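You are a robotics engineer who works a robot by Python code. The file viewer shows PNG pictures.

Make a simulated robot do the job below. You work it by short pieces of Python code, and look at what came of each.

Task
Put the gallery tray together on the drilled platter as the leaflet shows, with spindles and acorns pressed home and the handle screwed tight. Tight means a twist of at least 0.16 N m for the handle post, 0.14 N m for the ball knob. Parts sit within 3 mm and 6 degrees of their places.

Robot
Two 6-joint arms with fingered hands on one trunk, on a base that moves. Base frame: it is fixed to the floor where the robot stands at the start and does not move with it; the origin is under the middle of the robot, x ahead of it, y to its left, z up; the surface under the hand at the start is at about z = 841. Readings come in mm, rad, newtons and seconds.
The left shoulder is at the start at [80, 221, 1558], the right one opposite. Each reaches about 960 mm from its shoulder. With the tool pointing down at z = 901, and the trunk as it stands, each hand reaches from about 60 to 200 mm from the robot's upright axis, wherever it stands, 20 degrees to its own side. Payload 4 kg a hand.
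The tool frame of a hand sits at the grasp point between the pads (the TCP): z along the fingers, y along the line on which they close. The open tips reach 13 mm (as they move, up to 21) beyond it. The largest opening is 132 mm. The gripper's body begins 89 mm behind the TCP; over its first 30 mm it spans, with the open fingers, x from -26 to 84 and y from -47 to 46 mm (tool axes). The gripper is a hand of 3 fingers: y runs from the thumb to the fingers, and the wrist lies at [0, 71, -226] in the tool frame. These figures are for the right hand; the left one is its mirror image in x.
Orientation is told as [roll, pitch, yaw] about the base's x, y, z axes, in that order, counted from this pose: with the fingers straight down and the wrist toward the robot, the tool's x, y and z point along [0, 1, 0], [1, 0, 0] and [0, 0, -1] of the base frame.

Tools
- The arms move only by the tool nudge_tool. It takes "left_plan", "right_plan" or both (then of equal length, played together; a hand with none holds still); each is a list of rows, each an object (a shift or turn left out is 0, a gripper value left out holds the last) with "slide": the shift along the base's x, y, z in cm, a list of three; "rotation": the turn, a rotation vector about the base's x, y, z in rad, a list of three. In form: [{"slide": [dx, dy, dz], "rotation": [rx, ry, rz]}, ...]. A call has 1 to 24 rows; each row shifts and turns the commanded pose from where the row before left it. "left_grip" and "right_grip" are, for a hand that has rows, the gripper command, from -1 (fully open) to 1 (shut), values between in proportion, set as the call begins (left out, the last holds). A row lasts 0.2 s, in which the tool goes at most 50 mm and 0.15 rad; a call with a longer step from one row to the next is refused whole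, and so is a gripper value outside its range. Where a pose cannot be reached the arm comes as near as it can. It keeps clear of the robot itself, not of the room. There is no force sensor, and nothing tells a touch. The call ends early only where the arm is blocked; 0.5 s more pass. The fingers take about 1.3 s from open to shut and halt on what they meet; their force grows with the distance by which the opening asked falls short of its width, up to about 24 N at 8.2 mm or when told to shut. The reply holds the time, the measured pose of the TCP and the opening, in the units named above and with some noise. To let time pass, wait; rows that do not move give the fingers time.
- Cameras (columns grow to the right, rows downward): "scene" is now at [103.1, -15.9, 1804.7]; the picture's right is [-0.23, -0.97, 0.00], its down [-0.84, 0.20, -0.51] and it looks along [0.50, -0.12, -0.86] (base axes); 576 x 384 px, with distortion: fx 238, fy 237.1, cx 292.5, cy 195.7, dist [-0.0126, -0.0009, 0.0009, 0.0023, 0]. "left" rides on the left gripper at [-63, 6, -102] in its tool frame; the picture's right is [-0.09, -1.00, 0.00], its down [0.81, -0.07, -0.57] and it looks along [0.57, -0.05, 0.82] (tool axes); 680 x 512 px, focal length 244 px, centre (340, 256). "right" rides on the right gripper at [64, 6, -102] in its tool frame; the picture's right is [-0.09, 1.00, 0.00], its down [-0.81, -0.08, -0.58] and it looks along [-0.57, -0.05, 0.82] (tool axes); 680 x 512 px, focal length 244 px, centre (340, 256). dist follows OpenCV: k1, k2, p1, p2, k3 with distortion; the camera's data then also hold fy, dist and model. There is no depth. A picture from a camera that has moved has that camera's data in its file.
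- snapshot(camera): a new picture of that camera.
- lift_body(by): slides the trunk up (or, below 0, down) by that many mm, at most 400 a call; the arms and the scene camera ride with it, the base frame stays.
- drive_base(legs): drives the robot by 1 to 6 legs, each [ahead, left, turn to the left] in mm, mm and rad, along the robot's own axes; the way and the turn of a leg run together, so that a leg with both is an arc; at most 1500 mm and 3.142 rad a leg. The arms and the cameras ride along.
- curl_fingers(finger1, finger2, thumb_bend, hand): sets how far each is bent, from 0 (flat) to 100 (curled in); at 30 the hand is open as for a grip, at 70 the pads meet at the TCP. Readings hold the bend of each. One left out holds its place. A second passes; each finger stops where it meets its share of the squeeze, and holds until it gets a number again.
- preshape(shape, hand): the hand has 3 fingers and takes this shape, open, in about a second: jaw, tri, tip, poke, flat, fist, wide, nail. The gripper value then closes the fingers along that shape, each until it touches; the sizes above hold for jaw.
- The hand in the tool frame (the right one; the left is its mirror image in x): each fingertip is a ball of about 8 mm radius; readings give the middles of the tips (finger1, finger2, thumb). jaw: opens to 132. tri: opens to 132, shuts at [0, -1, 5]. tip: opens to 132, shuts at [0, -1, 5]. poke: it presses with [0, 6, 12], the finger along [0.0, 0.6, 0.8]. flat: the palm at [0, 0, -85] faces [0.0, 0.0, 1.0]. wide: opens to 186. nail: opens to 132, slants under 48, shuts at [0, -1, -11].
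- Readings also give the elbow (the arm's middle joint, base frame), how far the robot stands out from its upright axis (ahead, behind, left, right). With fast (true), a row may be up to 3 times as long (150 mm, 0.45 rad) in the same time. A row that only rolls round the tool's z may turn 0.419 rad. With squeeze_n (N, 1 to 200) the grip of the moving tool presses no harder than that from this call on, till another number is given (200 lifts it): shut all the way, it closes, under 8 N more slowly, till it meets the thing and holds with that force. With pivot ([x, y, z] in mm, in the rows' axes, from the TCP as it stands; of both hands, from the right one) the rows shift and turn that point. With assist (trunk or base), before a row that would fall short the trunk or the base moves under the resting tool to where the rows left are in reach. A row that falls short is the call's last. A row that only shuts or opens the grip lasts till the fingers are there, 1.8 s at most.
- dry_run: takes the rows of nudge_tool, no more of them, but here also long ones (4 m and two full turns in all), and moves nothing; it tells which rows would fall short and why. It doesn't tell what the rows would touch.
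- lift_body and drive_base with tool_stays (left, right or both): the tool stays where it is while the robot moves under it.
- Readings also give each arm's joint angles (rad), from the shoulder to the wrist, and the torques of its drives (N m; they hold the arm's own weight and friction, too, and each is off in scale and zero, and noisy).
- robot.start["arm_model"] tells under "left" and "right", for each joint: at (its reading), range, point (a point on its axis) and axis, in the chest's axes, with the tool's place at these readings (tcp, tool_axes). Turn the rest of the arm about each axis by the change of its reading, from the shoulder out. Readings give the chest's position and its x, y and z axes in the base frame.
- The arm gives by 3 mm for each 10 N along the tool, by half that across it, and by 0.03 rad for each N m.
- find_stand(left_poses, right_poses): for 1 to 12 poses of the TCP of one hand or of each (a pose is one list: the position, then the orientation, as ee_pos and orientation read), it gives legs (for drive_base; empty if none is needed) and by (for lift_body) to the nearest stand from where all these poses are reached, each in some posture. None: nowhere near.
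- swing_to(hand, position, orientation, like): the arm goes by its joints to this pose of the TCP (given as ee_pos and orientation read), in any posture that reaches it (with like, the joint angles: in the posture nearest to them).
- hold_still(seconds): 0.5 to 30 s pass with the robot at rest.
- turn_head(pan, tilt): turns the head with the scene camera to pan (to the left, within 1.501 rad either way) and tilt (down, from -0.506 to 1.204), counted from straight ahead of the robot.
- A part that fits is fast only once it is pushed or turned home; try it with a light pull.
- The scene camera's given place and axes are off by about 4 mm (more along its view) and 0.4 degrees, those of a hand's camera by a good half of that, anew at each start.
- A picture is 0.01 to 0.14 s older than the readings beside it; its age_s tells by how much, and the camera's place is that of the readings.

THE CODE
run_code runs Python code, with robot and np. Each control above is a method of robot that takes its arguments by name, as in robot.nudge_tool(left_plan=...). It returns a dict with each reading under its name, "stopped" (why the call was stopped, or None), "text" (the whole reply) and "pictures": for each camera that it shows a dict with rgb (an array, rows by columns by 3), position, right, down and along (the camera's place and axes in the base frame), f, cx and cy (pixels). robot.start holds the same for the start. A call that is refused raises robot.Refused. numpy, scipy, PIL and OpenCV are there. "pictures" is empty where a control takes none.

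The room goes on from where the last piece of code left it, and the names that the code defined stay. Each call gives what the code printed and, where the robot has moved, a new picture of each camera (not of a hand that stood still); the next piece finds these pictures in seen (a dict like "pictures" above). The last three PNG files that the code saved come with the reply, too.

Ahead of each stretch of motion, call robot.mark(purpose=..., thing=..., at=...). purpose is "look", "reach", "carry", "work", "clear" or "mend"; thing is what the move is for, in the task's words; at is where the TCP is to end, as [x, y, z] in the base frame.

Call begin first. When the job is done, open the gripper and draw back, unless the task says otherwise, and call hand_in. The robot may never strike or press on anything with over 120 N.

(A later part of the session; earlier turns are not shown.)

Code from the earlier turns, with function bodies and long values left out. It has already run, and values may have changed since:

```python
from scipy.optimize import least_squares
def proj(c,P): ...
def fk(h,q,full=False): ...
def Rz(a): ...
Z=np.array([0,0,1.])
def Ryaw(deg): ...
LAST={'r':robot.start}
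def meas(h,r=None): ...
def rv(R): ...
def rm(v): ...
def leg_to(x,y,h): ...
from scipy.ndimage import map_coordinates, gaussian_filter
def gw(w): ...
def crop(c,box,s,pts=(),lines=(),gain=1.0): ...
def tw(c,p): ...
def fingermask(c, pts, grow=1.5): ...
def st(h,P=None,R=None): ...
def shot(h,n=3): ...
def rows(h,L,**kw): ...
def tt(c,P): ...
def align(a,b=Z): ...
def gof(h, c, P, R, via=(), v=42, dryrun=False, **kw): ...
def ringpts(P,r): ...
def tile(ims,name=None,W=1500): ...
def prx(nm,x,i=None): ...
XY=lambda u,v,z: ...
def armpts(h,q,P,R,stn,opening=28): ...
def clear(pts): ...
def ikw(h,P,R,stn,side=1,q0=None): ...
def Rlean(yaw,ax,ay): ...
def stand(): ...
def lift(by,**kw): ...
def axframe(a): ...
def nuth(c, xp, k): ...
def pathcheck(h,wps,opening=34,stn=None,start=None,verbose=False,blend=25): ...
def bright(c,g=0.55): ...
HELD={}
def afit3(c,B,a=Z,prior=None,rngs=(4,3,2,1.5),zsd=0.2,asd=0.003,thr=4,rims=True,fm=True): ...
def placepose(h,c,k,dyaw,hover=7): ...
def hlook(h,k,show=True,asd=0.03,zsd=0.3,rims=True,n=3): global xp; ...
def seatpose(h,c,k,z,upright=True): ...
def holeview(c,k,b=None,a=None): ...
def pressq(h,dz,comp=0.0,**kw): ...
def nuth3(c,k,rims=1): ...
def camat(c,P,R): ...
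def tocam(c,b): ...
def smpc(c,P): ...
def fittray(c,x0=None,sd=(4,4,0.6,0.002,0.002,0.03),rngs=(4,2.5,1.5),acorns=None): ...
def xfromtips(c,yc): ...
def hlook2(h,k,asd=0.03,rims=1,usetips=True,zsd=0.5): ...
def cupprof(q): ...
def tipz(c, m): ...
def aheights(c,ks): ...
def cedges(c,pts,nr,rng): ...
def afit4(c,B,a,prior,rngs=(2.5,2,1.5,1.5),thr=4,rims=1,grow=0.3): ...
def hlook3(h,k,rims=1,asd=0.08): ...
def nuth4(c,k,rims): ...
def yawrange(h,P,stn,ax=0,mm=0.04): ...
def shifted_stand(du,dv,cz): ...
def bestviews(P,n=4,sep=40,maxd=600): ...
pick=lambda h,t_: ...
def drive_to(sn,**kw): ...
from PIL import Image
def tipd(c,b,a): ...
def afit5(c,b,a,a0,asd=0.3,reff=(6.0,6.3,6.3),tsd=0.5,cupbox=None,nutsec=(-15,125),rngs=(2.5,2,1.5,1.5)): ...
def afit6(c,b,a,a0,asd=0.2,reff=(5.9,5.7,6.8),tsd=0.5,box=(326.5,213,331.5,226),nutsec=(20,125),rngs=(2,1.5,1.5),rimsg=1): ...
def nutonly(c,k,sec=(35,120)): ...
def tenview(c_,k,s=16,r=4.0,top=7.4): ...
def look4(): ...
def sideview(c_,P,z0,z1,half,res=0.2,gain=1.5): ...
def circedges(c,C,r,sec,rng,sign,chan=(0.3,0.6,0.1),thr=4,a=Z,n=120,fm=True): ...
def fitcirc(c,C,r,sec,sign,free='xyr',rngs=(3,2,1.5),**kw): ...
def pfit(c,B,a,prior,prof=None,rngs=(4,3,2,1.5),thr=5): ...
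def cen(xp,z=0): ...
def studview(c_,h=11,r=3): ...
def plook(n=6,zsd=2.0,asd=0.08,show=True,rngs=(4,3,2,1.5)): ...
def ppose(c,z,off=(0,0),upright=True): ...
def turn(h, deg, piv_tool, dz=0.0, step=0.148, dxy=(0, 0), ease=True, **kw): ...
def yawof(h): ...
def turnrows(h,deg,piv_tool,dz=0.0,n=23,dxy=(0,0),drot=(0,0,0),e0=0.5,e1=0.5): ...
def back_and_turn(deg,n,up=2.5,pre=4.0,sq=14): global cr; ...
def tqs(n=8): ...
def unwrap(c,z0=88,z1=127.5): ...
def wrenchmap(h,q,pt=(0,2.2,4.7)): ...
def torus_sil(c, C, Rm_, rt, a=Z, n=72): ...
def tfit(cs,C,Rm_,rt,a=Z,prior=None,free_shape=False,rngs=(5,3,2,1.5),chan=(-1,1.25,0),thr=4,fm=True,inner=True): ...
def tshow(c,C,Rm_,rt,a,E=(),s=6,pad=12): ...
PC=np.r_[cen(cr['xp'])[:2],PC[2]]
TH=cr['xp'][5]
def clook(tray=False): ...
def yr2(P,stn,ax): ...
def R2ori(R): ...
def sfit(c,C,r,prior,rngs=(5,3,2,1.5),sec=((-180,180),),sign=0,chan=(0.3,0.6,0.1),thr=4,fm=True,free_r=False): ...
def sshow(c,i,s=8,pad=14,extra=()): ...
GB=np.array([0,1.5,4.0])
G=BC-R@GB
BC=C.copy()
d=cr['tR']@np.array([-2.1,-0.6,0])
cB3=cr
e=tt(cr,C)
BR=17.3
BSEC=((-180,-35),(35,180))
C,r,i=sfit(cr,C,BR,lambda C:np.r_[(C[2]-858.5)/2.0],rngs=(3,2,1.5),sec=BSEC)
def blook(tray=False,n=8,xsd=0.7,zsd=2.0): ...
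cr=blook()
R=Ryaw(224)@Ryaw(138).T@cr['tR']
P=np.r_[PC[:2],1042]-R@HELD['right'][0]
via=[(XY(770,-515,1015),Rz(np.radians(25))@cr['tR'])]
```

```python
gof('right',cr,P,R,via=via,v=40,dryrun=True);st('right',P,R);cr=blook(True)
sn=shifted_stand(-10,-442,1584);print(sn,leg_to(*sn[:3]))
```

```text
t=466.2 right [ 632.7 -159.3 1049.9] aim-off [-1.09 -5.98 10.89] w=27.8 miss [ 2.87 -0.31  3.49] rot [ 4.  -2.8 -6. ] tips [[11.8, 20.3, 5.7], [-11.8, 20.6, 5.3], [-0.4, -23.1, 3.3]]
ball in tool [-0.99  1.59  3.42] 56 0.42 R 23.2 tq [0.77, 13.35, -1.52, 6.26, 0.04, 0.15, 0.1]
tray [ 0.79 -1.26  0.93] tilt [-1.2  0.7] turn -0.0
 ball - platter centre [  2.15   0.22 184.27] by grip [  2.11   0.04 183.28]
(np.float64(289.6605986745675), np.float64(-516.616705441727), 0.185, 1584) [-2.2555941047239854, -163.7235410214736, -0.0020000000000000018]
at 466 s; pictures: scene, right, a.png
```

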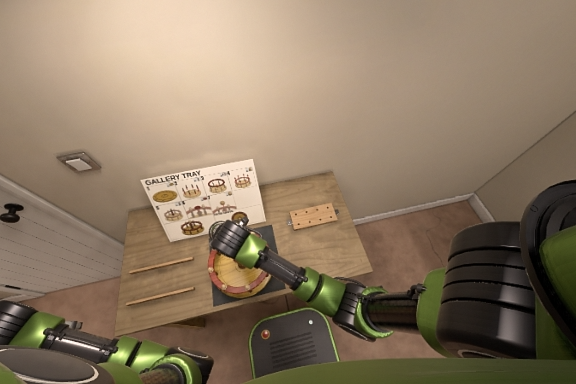

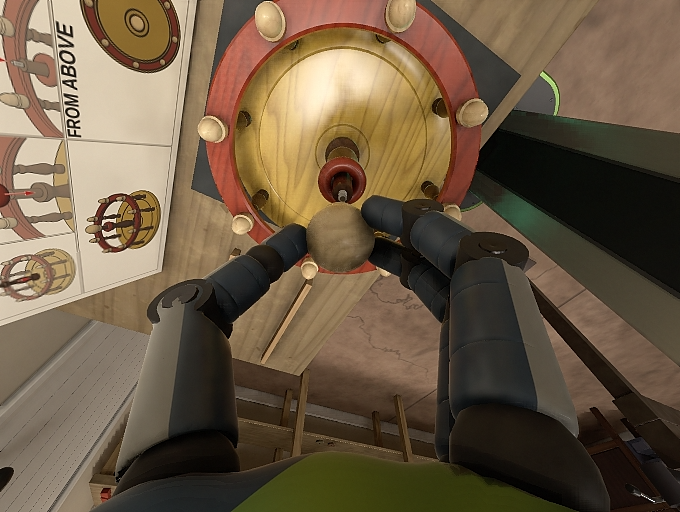

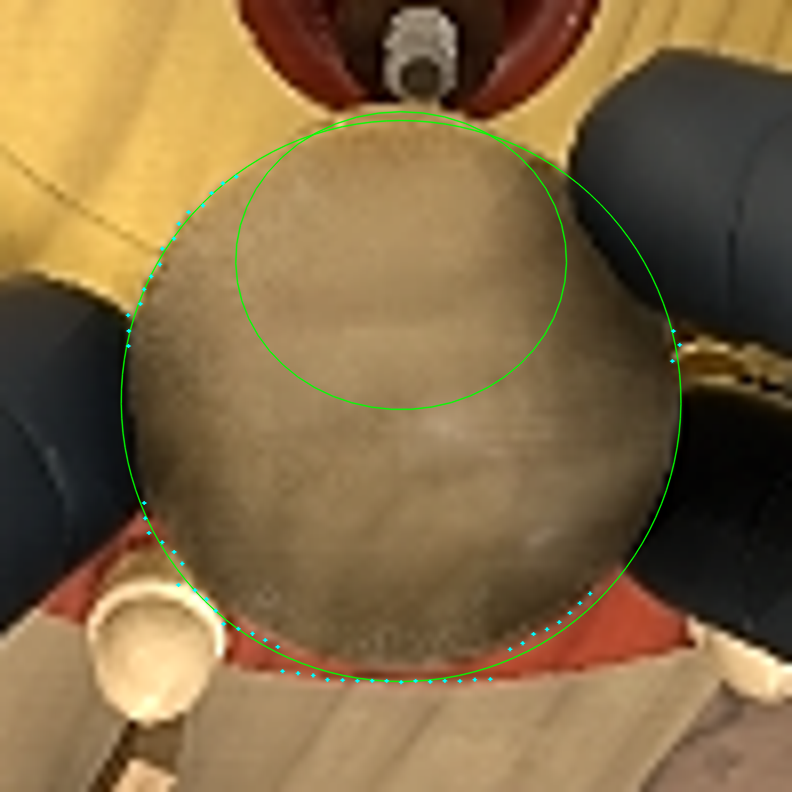

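```python
cS0=cr
drive_to(sn,tool_stays='right');print(LAST['r']['right_joint angles'],LAST['r']['left_joint angles'])
def ballfit(c,C0,prior,sec=BSEC,rngs=(3,2,1.5)):
    C=np.array(C0,float);r=BR;img=c['rgb'].astype(float)
    def sil(C,r,t):
        d=C-c['position'];D=np.linalg.norm(d);d=d/D;e1=np.cross(d,c['down']);e1/=np.linalg.norm(e1);e2=np.cross(d,e1)
        u=np.cos(t)[:,None]*e1+np.sin(t)[:,None]*e2;return proj(c,C-d*r*r/D+u*r*np.sqrt(1-r*r/D/D))
    t=np.linspace(0,2*np.pi,180,endpoint=False)
    for rng in rngs:
        p=sil(C,r,t);nr=sil(C,r+0.5,t)-p;nr/=np.linalg.norm(nr,axis=1)[:,None];ang=np.degrees(np.arctan2(nr[:,0],-nr[:,1]))
        s=np.arange(-rng-1,rng+1.01,0.125);Pp=p[:,None]+s[None,:,None]*nr[:,None]
        v=np.stack([map_coordinates(img[...,k],[Pp[...,1],Pp[...,0]],order=3,mode='nearest') for k in range(3)],-1)
        g=np.linalg.norm(v[:,8:]-v[:,:-8],axis=2);s2=s[4:-4];S=np.zeros(len(t));G=np.zeros(len(t))
        for k in range(len(t)):
            pk=[j for j in range(1,len(s2)-1) if g[k,j]>=g[k,j-1] and g[k,j]>=g[k,j+1] and g[k,j]>max(12,0.55*g[k].max())]
            if pk: S[k]=s2[pk[0]];G[k]=g[k,pk[0]]
        ok=(G>0)&np.any([(ang>=lo)&(ang<=hi) for lo,hi in sec],axis=0)&~(fingermask(c,p,1.0)&~((ang>95)&(ang<150)))
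        E=(p+S[:,None]*nr)[ok];N=nr[ok]
        def f(x):
            e=((sil(C+x,r,t[ok])-E)*N).sum(1)/(0.5 if rng<=2 else 1.5)
            return np.r_[np.sign(e)*np.sqrt(np.log1p(2*e*e)/2),prior(C+x)]
        so=least_squares(f,np.zeros(3));C=C+so.x
    return C,dict(n=len(E),E=E,rms=float(np.sqrt(np.mean(so.fun[:len(E)]**2))*0.5),sil=sil(C,r,t))
def blook(tray=True,n=8,xsd=0.7,zsd=2.0,show=True,rngs=(3,2,1.5)):
    c=shot('right',n);bt,at=HELD['right']
    C,i=ballfit(c,tw(c,bt),lambda C:(tt(c,C)-bt)/[xsd,2,zsd],rngs=rngs);a=c['tR']@at;c.update(b=C,a=a)
    print('ball in tool',tt(c,C),i['n'],round(i['rms'],2),'R',round(tipz(c,0),2),'tq',LAST['r']['right_joint torques'])
    if tray:
        c['xp'],it=fittray(c);prx('tray',c['xp']-np.r_[PC,0,0,TH]);print(' ball - platter centre',C-cen(c['xp']),'by grip',tw(c,bt)-cen(c['xp']))
    if show: Image.fromarray(np.asarray(sshow(c,i,7,26,extra=[proj(c,C+ringpts([0,0,-18.5],11.6)@axframe(a).T)]))).save('a.png')
    return c
cr=blook()
```

```text
None [289.7, -516.5, 0.191] [292.1, -512.4, 1583.4]
t=470.3 left [ 430.9  101.6 1099.9] aim-off [2.07 4.12 2.08] w=33.2 tips [[-12.2, 24.6, 5.3], [12.8, 25.0, 5.0], [1.1, -25.7, 4.5]]
t=470.3 right [ 629.8 -158.2 1048.4] aim-off [-1.09 -5.98 10.89] w=27.9 tips [[11.8, 20.3, 5.7], [-11.8, 20.6, 5.3], [-0.4, -23.1, 3.3]]
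[-1.063, 0.431, 0.0, 1.295, -0.34, -1.105, -2.609] [1.058, -0.08, 0.0, 2.115, -0.243, -1.379, -2.798]
ball in tool [-1.47  1.48  5.31] 105 0.38 R 23.2 tq [1.4, 20.99, -1.69, 6.93, -0.13, 0.07, 0.1]
tray [ 0.21 -0.98  0.19] tilt [-1.   0.7] turn 0.05
 ball - platter centre [  0.77   2.   181.68] by grip [  0.98   1.4  182.58]
at 470 s; pictures: scene, left, a.png
```

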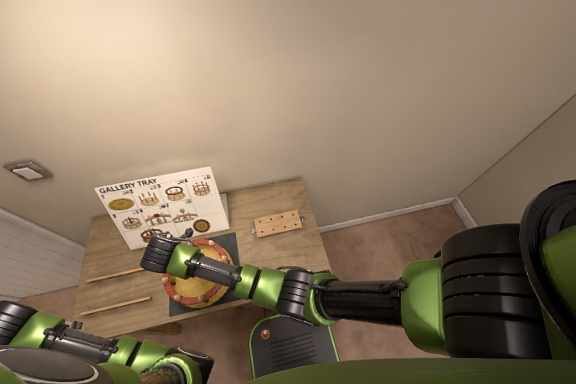

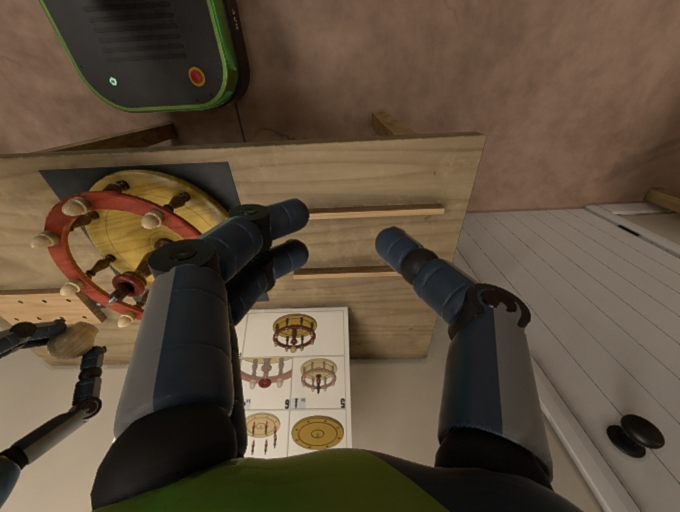

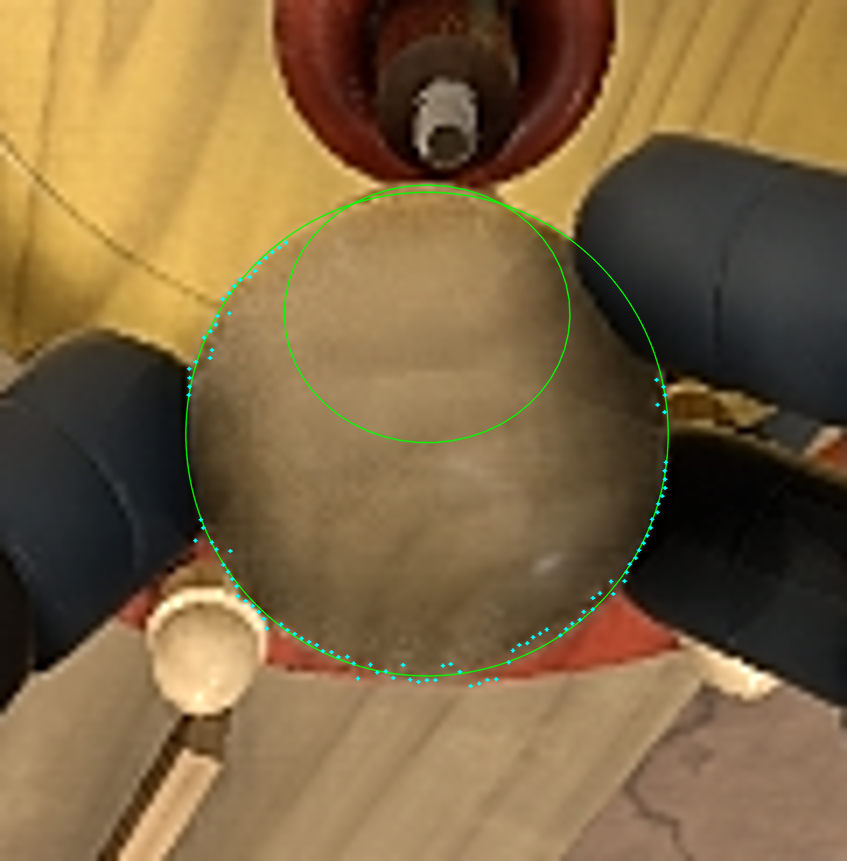

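```python
cl=shot('left',10);cl['xp'],it=fittray(cl);prx('tray',cl['xp']-np.r_[PC,0,0,TH]);print(it['n'])
CL=cen(cl['xp']);print(cl['position'],np.linalg.norm(cl['position']-cr['b']))
tile([sideview(cl,CL,930,1075,40,0.16,1.5),crop(cl,(30,260,160,380),7,gain=1.7)])
```

```text
tray [ 1.62 -1.54  0.26] tilt [-0.3 -0.4] turn 0.09
[(0, 5), (0, 35), (1, 51), (2, 36), (1, 33), (2, 43), (1, 60), (2, 20), (1, 69), (2, 26), (1, 27), (2, 26), (3, 308)]
[ 366.39   91.37 1202.07] 395.84112193905423
at 470 s; pictures: v205.png
```

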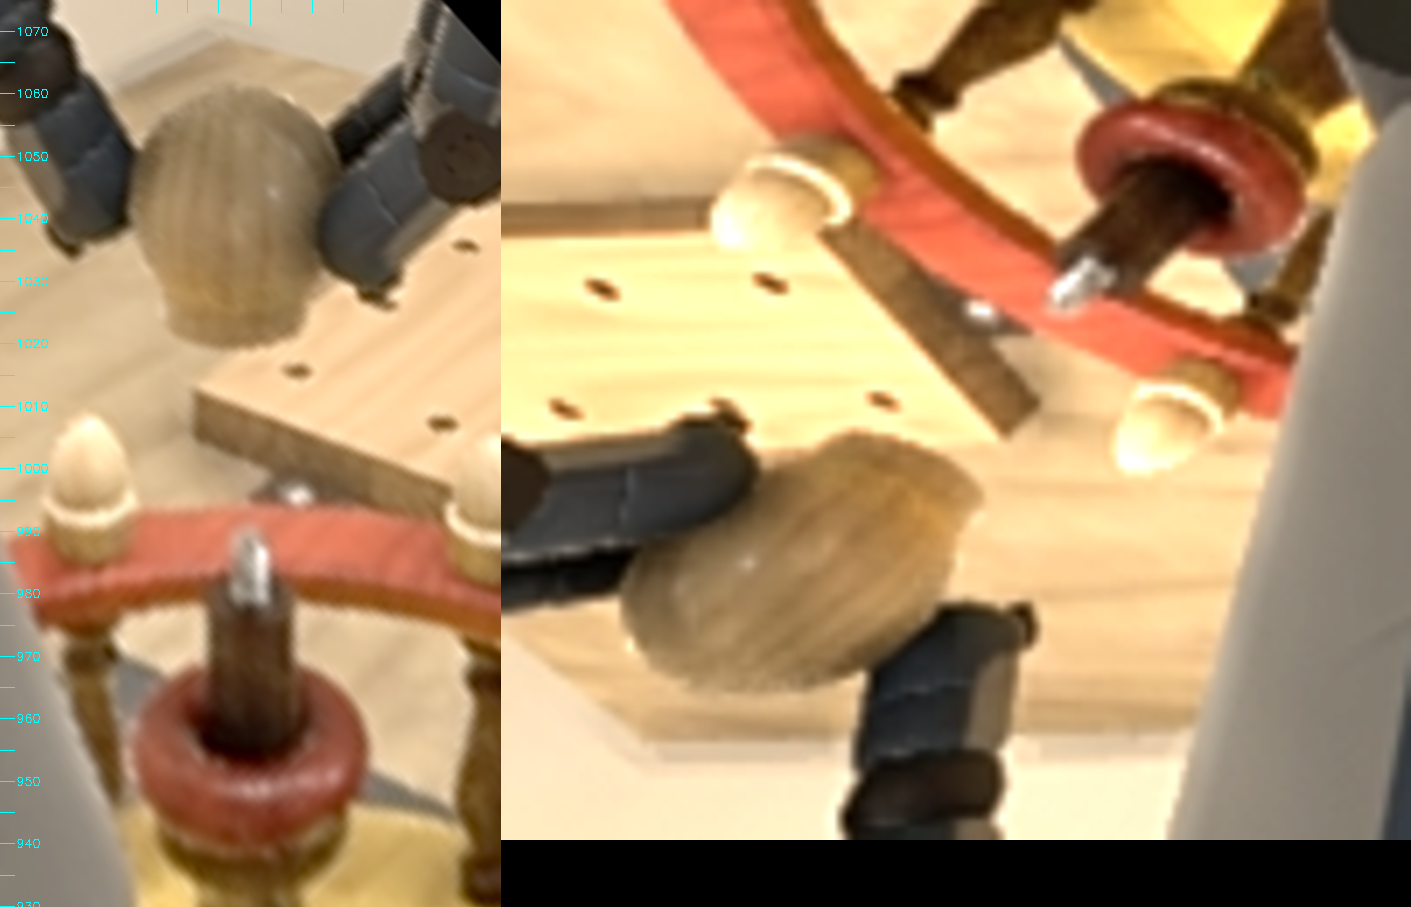

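```python
HELD['right']=(np.array([-1.5,1.5,5.8]),HELD['right'][1]);bt,at=HELD['right']
R=Rz(np.radians(9))@align(cr['tR']@at)@cr['tR'];P=cen(cr['xp'],151)+[0.1,0,0]-R@bt
gof('right',cr,P,R,v=14,dryrun=True);st('right',P,R);print(yawof('right'),LAST['r']['right_joint angles']);cr=blook()
cl=shot('left',10);cl['xp'],it=fittray(cl);CL=cen(cl['xp'])
Image.fromarray(sideview(cl,CL,960,1040,32,0.1,1.5)).save('l.png')
```

```text
t=472.0 right [ 630.3 -159.8 1019.3] aim-off [-0.05 -6.07 11.98] w=27.9 miss [-0.17  0.29  1.15] rot [ 5.5  1.8 -3.2] tips [[11.8, 20.3, 5.7], [-11.8, 20.6, 5.3], [-0.4, -23.1, 3.3]]
-126.79556006245119 [-1.042, 0.412, 0.0, 1.239, -0.234, -0.983, -2.777]
ball in tool [-1.54  1.46  5.09] 105 0.33 R 23.2 tq [1.15, 22.11, -1.34, 6.43, -0.06, 0.22, 0.24]
tray [-0.14 -0.34  0.66] tilt [-0.4  0.3] turn 0.0
 ball - platter centre [  0.92  -0.36 152.48] by grip [  0.93  -0.42 151.76]
at 472 s; pictures: scene, right, a.png, l.png
```

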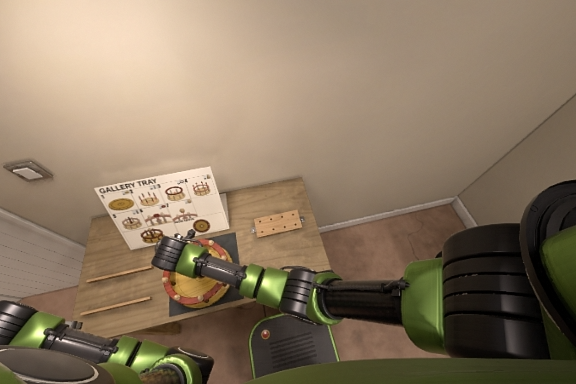

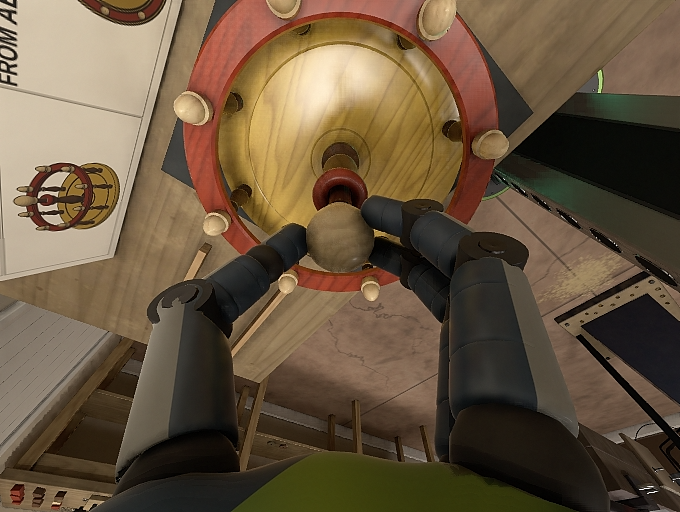

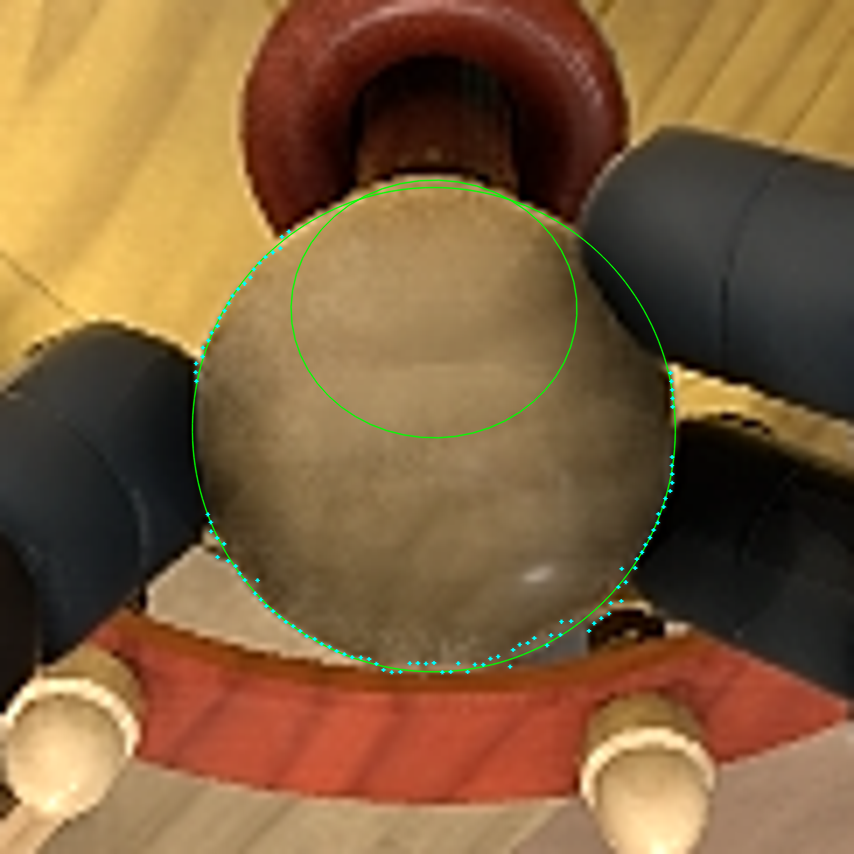

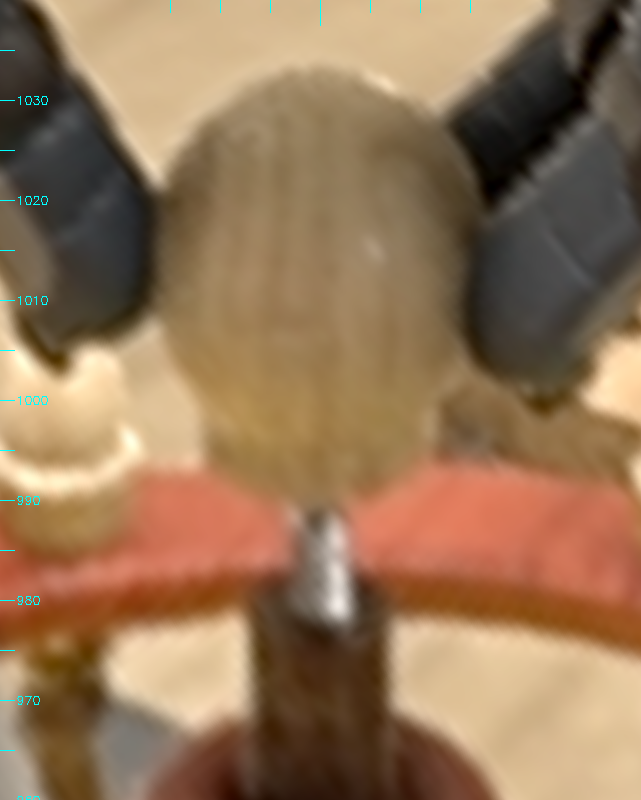

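```python
rows('right',[(-0.35,0.25,-2.5),(0,0,-3.0),(0,0,-2.3)]);st('right');cr=blook()
def lside(z0=960,z1=1040):
    cl=shot('left',10);cl['xp'],it=fittray(cl);CL=cen(cl['xp']);Image.fromarray(sideview(cl,CL,z0,z1,32,0.1,1.5)).save('l.png');return cl
cl=lside()
```

```text
t=473.0 right [ 629.7 -159.3 1011.4] aim-off [-0.3  -5.82 11.88] w=27.9 tips [[11.8, 20.3, 5.7], [-11.8, 20.6, 5.3], [-0.4, -23.1, 3.3]]
ball in tool [-1.5   1.48  4.98] 103 0.34 R 23.2 tq [0.27, 22.26, -1.46, 5.8, -0.18, 0.36, 0.25]
tray [-0.04 -0.47  0.66] tilt [-1.2  1.2] turn -0.01
 ball - platter centre [  0.     0.62 144.57] by grip [ -0.01   0.61 143.75]
at 473 s; pictures: scene, right, a.png, l.png
```

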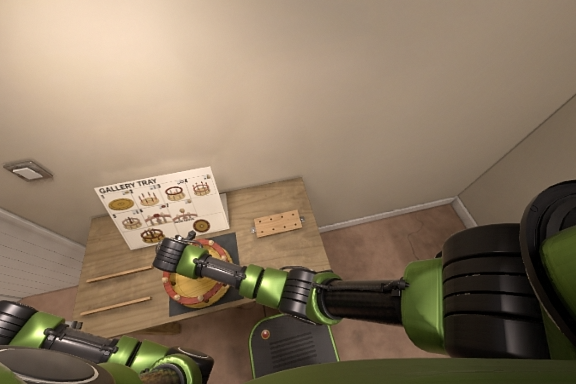

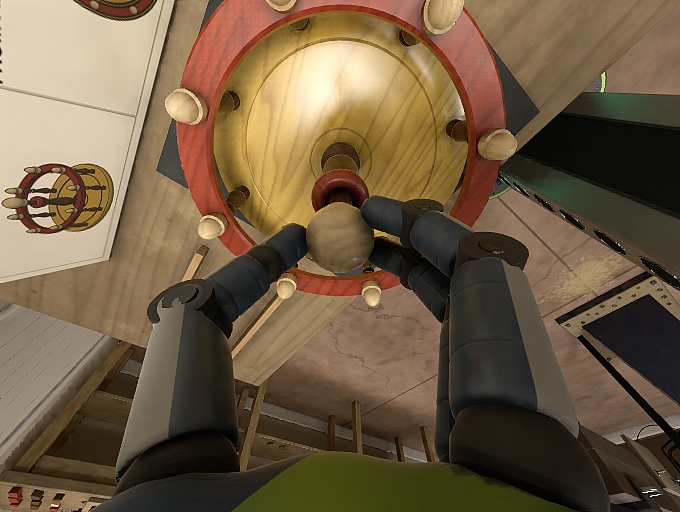

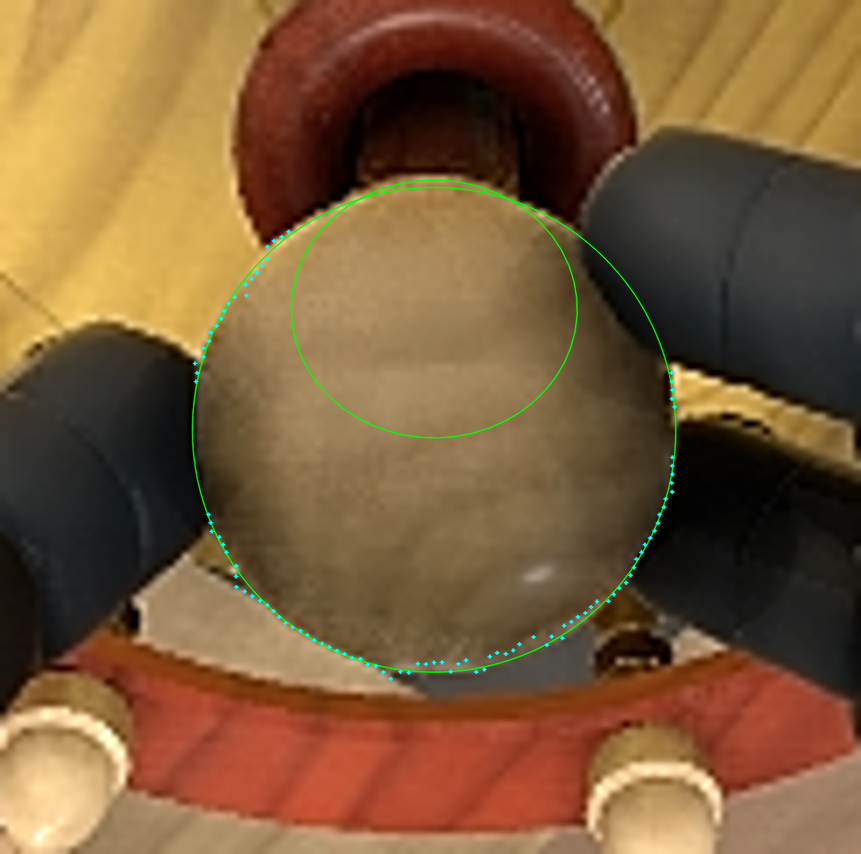

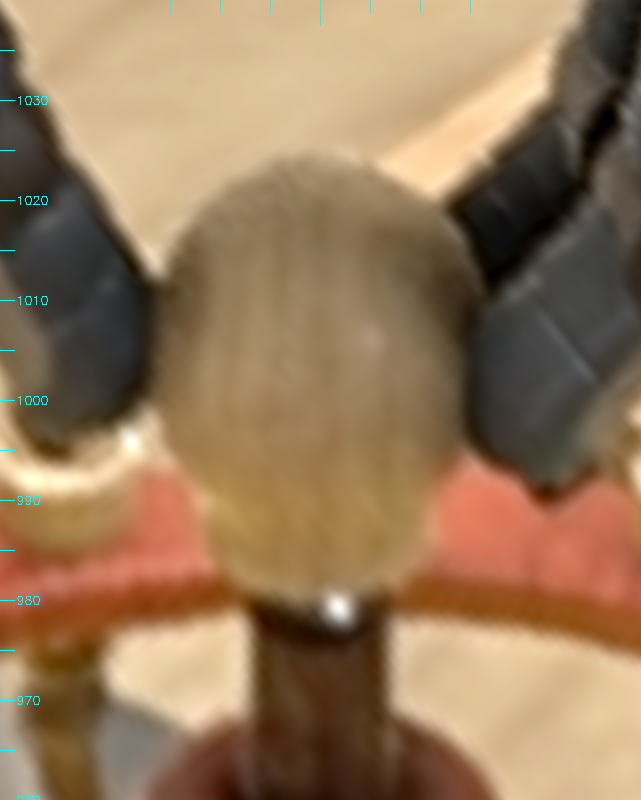

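```python
rows('right',[(0.1,-0.2,-2.5),(0,0,-2.5)]);st('right');cr=blook();cl=lside()
pvb=np.array([-1.3,1.5,5.0])
for deg in (110,130,150,170):
    L=turnrows('right',-deg,pvb,dz=-2,n=12);pl=[{'slide':[float(a)/10 for a in l[:3]],'rotation':[float(a) for a in l[3:6]]} for l in L]
    print(deg,robot.dry_run(right_plan=pl)['text'][:160])
q=np.array(LAST['r']['right_joint angles']);o=[]
for y in range(230,40,-10):
    m,q=ikw('right',meas('right')[0],Ryaw(y),stand(),q0=q);o.append((y,round(float(m),2)))
print(o)
```

```text
t=473.8 right [ 627.8 -159.9 1006.5] aim-off [-2.3  -6.22 11.98] w=28.2 tips [[11.8, 20.3, 5.7], [-11.8, 20.6, 5.3], [-0.4, -23.1, 3.3]]
ball in tool [-1.38  1.49  4.62] 102 0.34 R 23.2 tq [1.01, 21.61, -0.95, 5.8, -0.24, 0.43, 0.13]
tray [-0.77 -0.08  0.62] tilt [-1.   0.9] turn 0.05
 ball - platter centre [  0.31   0.02 140.62] by grip [  0.2    0.09 139.44]
110 right hand would fall short: row 11, 12 (row 11: the arm is stretched; short by 2.0 mm and 0.07 rad; the last pose is in reach with the trunk moved by -50.0 mm;
130 right hand would fall short: row 10, 11, 12 (row 10: the arm is stretched; short by 2.0 mm and 0.192 rad; the last pose is in reach with the trunk moved by -50.
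150 right hand would fall short: row 9, 10, 11, 12 (row 9: the arm is stretched; short by 2.0 mm and 0.279 rad; no clear posture reaches the last pose from here; it
170 right hand would fall short: row 8, 9, 10, 11, 12 (row 8: the arm is stretched; short by 2.0 mm and 0.279 rad; no clear posture reaches the last pose from here;
[(230, 0.32), (220, 0.54), (210, 0.75), (200, 0.76), (190, 0.74), (180, 0.65), (170, 0.56), (160, 0.49), (150, 0.43), (140, 0.26), (130, -0.02), (120, -0.06), (110, -0.09), (100, -0.1), (90, -0.12), (80, -0.13), (70, -0.13), (60, -0.13), (50, -0.12)]
at 474 s; pictures: scene, right, a.png, l.png
```

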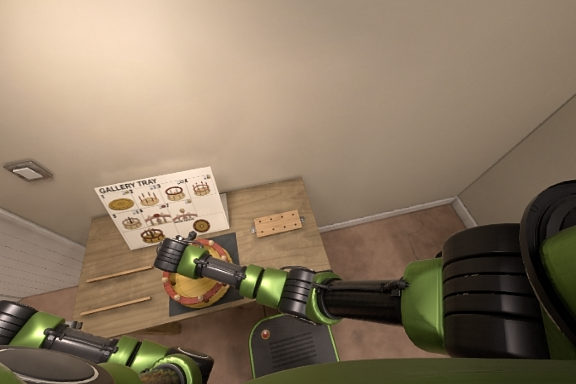

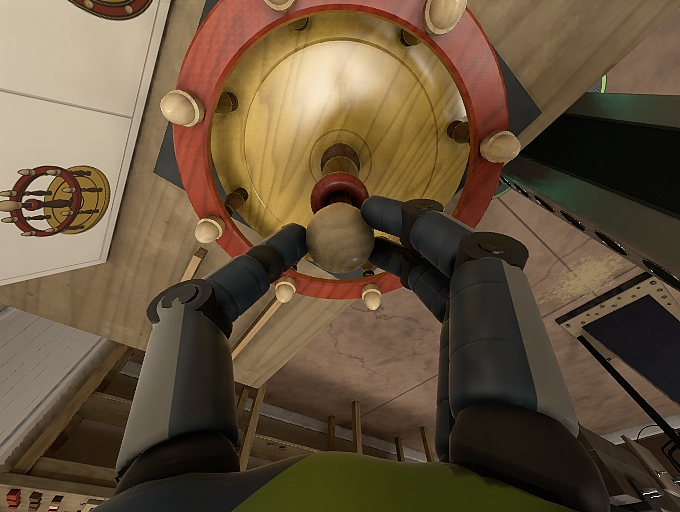

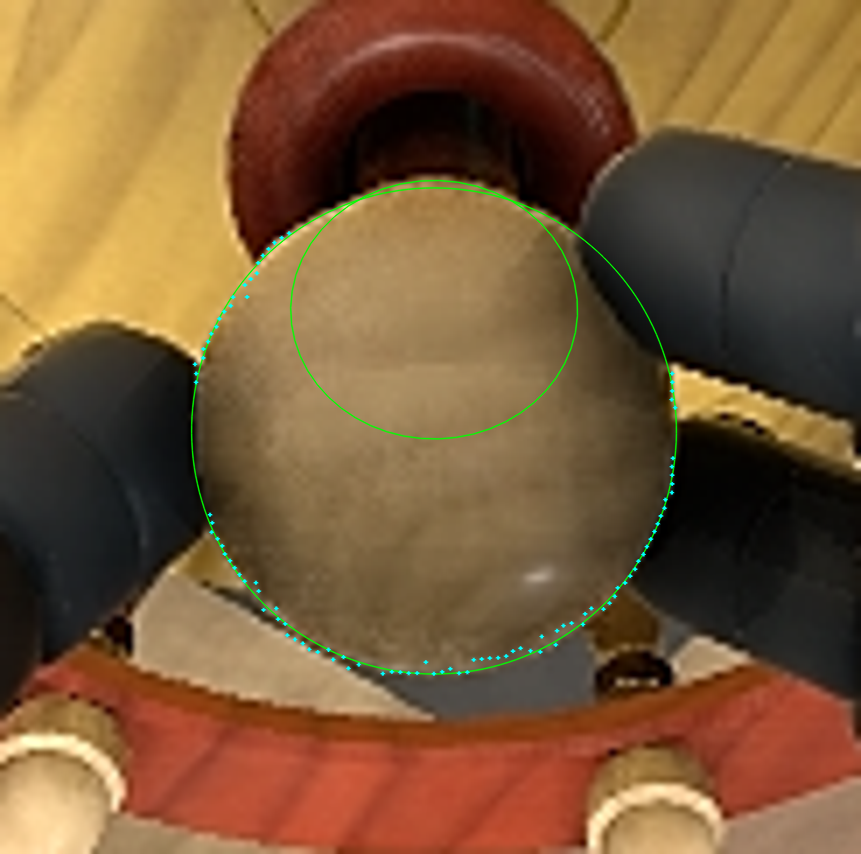

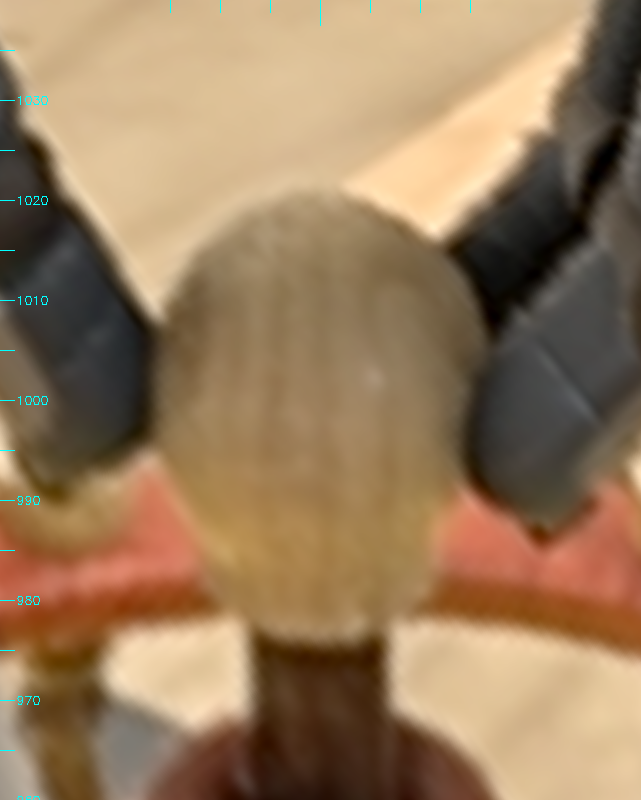

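```python
HELD['right']=(tt(cr,cr['b']),HELD['right'][1]);BH=[(0,140.62,1021.0)]
robot.mark(purpose='work',thing='ball knob',at=[float(x) for x in cr['tp']-[0,0,4]])
P_,R_,pts_,axs_=fk('right',np.array(LAST['r']['right_joint angles']),True);print('j7 axis in tool',R_.T@axs_[-1],R_.T@(pts_[-1]-P_))
L=[(0,0,-1.2)]+turnrows('right',-88,pvb,dz=lambda s:-1.0*min(1,3*s)-0.25*s,n=9)
pl=[{'slide':[float(a)/10 for a in l[:3]],'rotation':[float(a) for a in l[3:6]] if len(l)>3 else [0,0,0]} for l in L];t=robot.dry_run(right_plan=pl)['text'];print(t[:150])
if 'every row' in t:
    rows('right',L);st('right');cr=blook();cl=lside();print(yawof('right'))
```

```text
j7 axis in tool [-0.   -0.64  0.77] [  -0.02   25.73 -172.05]
every row is in reach
right fingertips at the last pose, as now bent (base frame): [[605.0, -161.0, 999.0], [618.0, -141.0, 999.0], [646.0, -175.0, 10
t=476.3 right [ 628.8 -160.7 1004.9] aim-off [ 0.16 -4.7  12.83] w=27.2 tips [[11.9, 19.0, 5.1], [-11.8, 20.6, 5.3], [-0.4, -23.1, 3.3]]
ball in tool [-1.28  1.56  3.22] 103 0.27 R 22.94 tq [2.08, 23.57, -1.64, 4.37, -0.29, -0.29, 0.2]
tray [-0.21  0.69 -0.16] tilt [-1.5  0.8] turn -0.06
 ball - platter centre [  0.36  -0.28 140.7 ] by grip [  0.46  -0.24 139.3 ]
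145.41668840420292
at 476 s; pictures: scene, right, a.png, l.png
```

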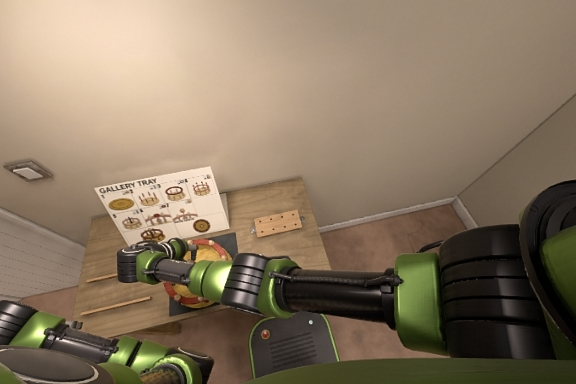

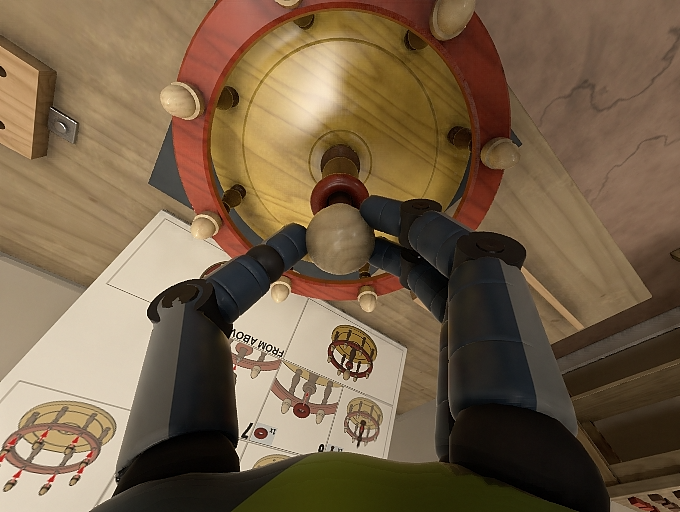

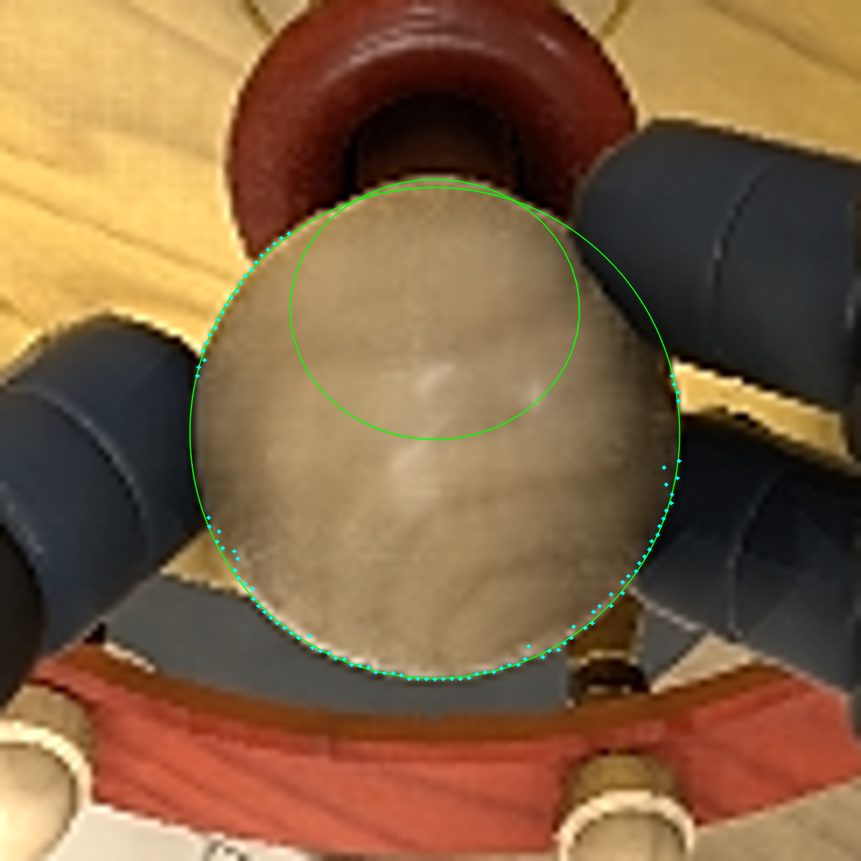

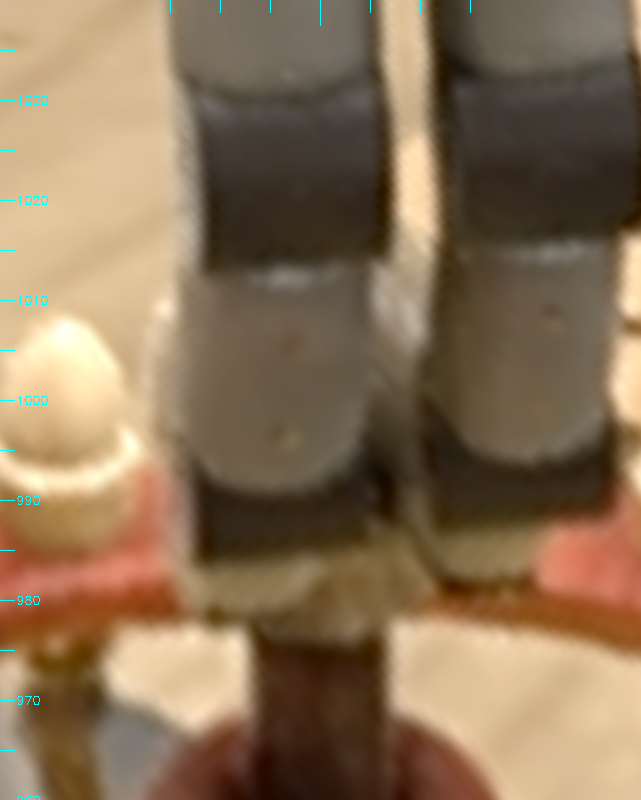

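```python
st('right');print(yawof('right'),stand(),BH,LAST['r']['right_joint angles'])
def toplan(L): return [{'slide':[float(a)/10 for a in l[:3]],'rotation':[float(a) for a in l[3:6]] if len(l)>3 else [0,0,0]} for l in L]
Bc=cr['b'].copy();print(Bc)
for ax in (-10,-12,-14,-16,-18,-20):
    o=[];q=None
    for y in range(233,-100,-9):
        Rr=Rlean(y,ax,0);m,q=ikw('right',Bc-[0,0,3]-Rr@np.array([-1,1.5,4.3]),Rr,stand(),1,q0=q);o.append((m,y,q[3],q[5]))
    o=np.array(o);j=o[2:-2,0].argmin()+2;print(ax,'min margin %.2f at yaw %d'%(o[j,0],o[j,1]),'j4 min %.2f j6 min %.2f'%(o[:,2].min(),o[:,3].min()),'ends',o[0,0].round(2),o[-1,:2].round(2))
# clearance of the swept right hand from the left arm and the leaflet
ql=np.array(LAST['r']['left_joint angles']);pl_,Rl_=meas('left');PL=armpts('left',ql,pl_,Rl_,stand(),34);q=None;o=[]
for y in range(233,-100,-15):
    Rr=Rlean(y,-15,0);Pp=Bc-Rr@np.array([-1,1.5,4.3]);m,q=ikw('right',Pp,Rr,stand(),1,q0=q);pts=armpts('right',q,Pp,Rr,stand(),50)
    o.append((np.linalg.norm(pts[:,None]-PL[None],axis=2).min(),)+tuple(clear(pts)))
print(np.array(o).min(0))
```

```text
t=476.3 right [ 628.8 -160.7 1004.9] aim-off [ 0.16 -4.7  12.83] w=27.2 tips [[11.9, 19.0, 5.1], [-11.8, 20.6, 5.3], [-0.4, -23.1, 3.3]]
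145.41668840420292 (289.7, -516.4, 0.191, np.float64(1584.2)) [(0, 140.62, 1021.0)] [-1.119, 0.778, 0.0, 0.569, -0.651, -1.613, -1.169]
[ 628.11 -159.17 1001.7 ]
-10 min margin 0.20 at yaw 71 j4 min 0.41 j6 min -1.80 ends 0.2 [  0.29 -91.  ]
-12 min margin 0.16 at yaw 71 j4 min 0.57 j6 min -1.85 ends 0.19 [  0.28 -91.  ]
-14 min margin 0.15 at yaw 71 j4 min 0.67 j6 min -1.86 ends 0.18 [  0.27 -91.  ]
-16 min margin 0.14 at yaw 71 j4 min 0.75 j6 min -1.86 ends 0.18 [  0.26 -91.  ]
-18 min margin 0.15 at yaw 71 j4 min 0.73 j6 min -1.86 ends 0.17 [  0.26 -91.  ]
-20 min margin 0.16 at yaw 71 j4 min 0.65 j6 min -1.85 ends 0.16 [  0.25 -91.  ]
[145.85 279.62 178.11]
at 476 s; pictures: none, as the robot has not moved
```

```python
def orbit(c,B,y0,y1,R1,bt1,n,dz=0.0):
    # rows that take the hand round the point B to orientation R1 (heading y0 -> y1), ending with B at bt1 in the tool
    R0=c['tR'];bt0=tt(c,B);A=Ryaw(y0).T@R0;Bm=Ryaw(y1).T@R1;w=np.ones(n);w[0]=0.5;w[-1]=0.5;t=np.r_[0,np.cumsum(w)/w.sum()];L=[];prev=None
    for s in t:
        Rr=Ryaw(y0+(y1-y0)*s)@rm(s*rv(Bm@A.T))@A;Pp=B-Rr@(bt0+(np.array(bt1)-bt0)*s)+[0,0,dz*s]
        if prev is not None: L.append(tuple(Pp-prev[0])+tuple(rv(Rr@prev[1].T)))
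        prev=(Pp,Rr)
    return L
BT=np.array([-1.0,1.5,4.3]);LEAN=-13
L=[(0,0,0.8)]+orbit(cr,Bc,145.4,233,Rlean(233,LEAN,0),BT,12);print(max(np.linalg.norm(l[3:]) for l in L[1:]))
t=robot.dry_run(right_plan=toplan(L))['text'];print(t[:150])
if 'every row' in t:
    rows('right',L,right_grip=gw(50));st('right');print(yawof('right'),LAST['r']['right_joint angles'])
    HELD['right']=(BT.copy(),Rlean(233,LEAN,0).T@Z);cr=blook(xsd=2,zsd=3,rngs=(5,3,2,1.5));cl=lside()
```

```text
0.14043348213424825
every row is in reach
right fingertips at the last pose, as now bent (base frame): [[628.0, -182.0, 1005.0], [607.0, -169.0, 1005.0], [642.0, -143.0, 
t=480.4 right [ 629.8 -160.1 1003.5] aim-off [-0.54 -7.36 10.  ] w=50.1 tips [[12.1, 32.2, 5.0], [-11.7, 32.9, 5.1], [0.1, -33.5, 3.5]]
-127.19663051904277 [-1.018, 0.588, 0.0, 0.942, -0.15, -1.075, -2.82]
ball in tool [-1.52  1.18  3.3 ] 145 0.3 R 33.89 tq [0.84, 24.79, -1.85, 5.94, 0.01, 0.14, 0.04]
tray [-0.16 -0.79 -0.22] tilt [-1.6 -0.6] turn -0.08
 ball - platter centre [  0.39   0.23 140.35] by grip [  0.49  -0.51 139.45]
at 480 s; pictures: scene, right, a.png, l.png
```

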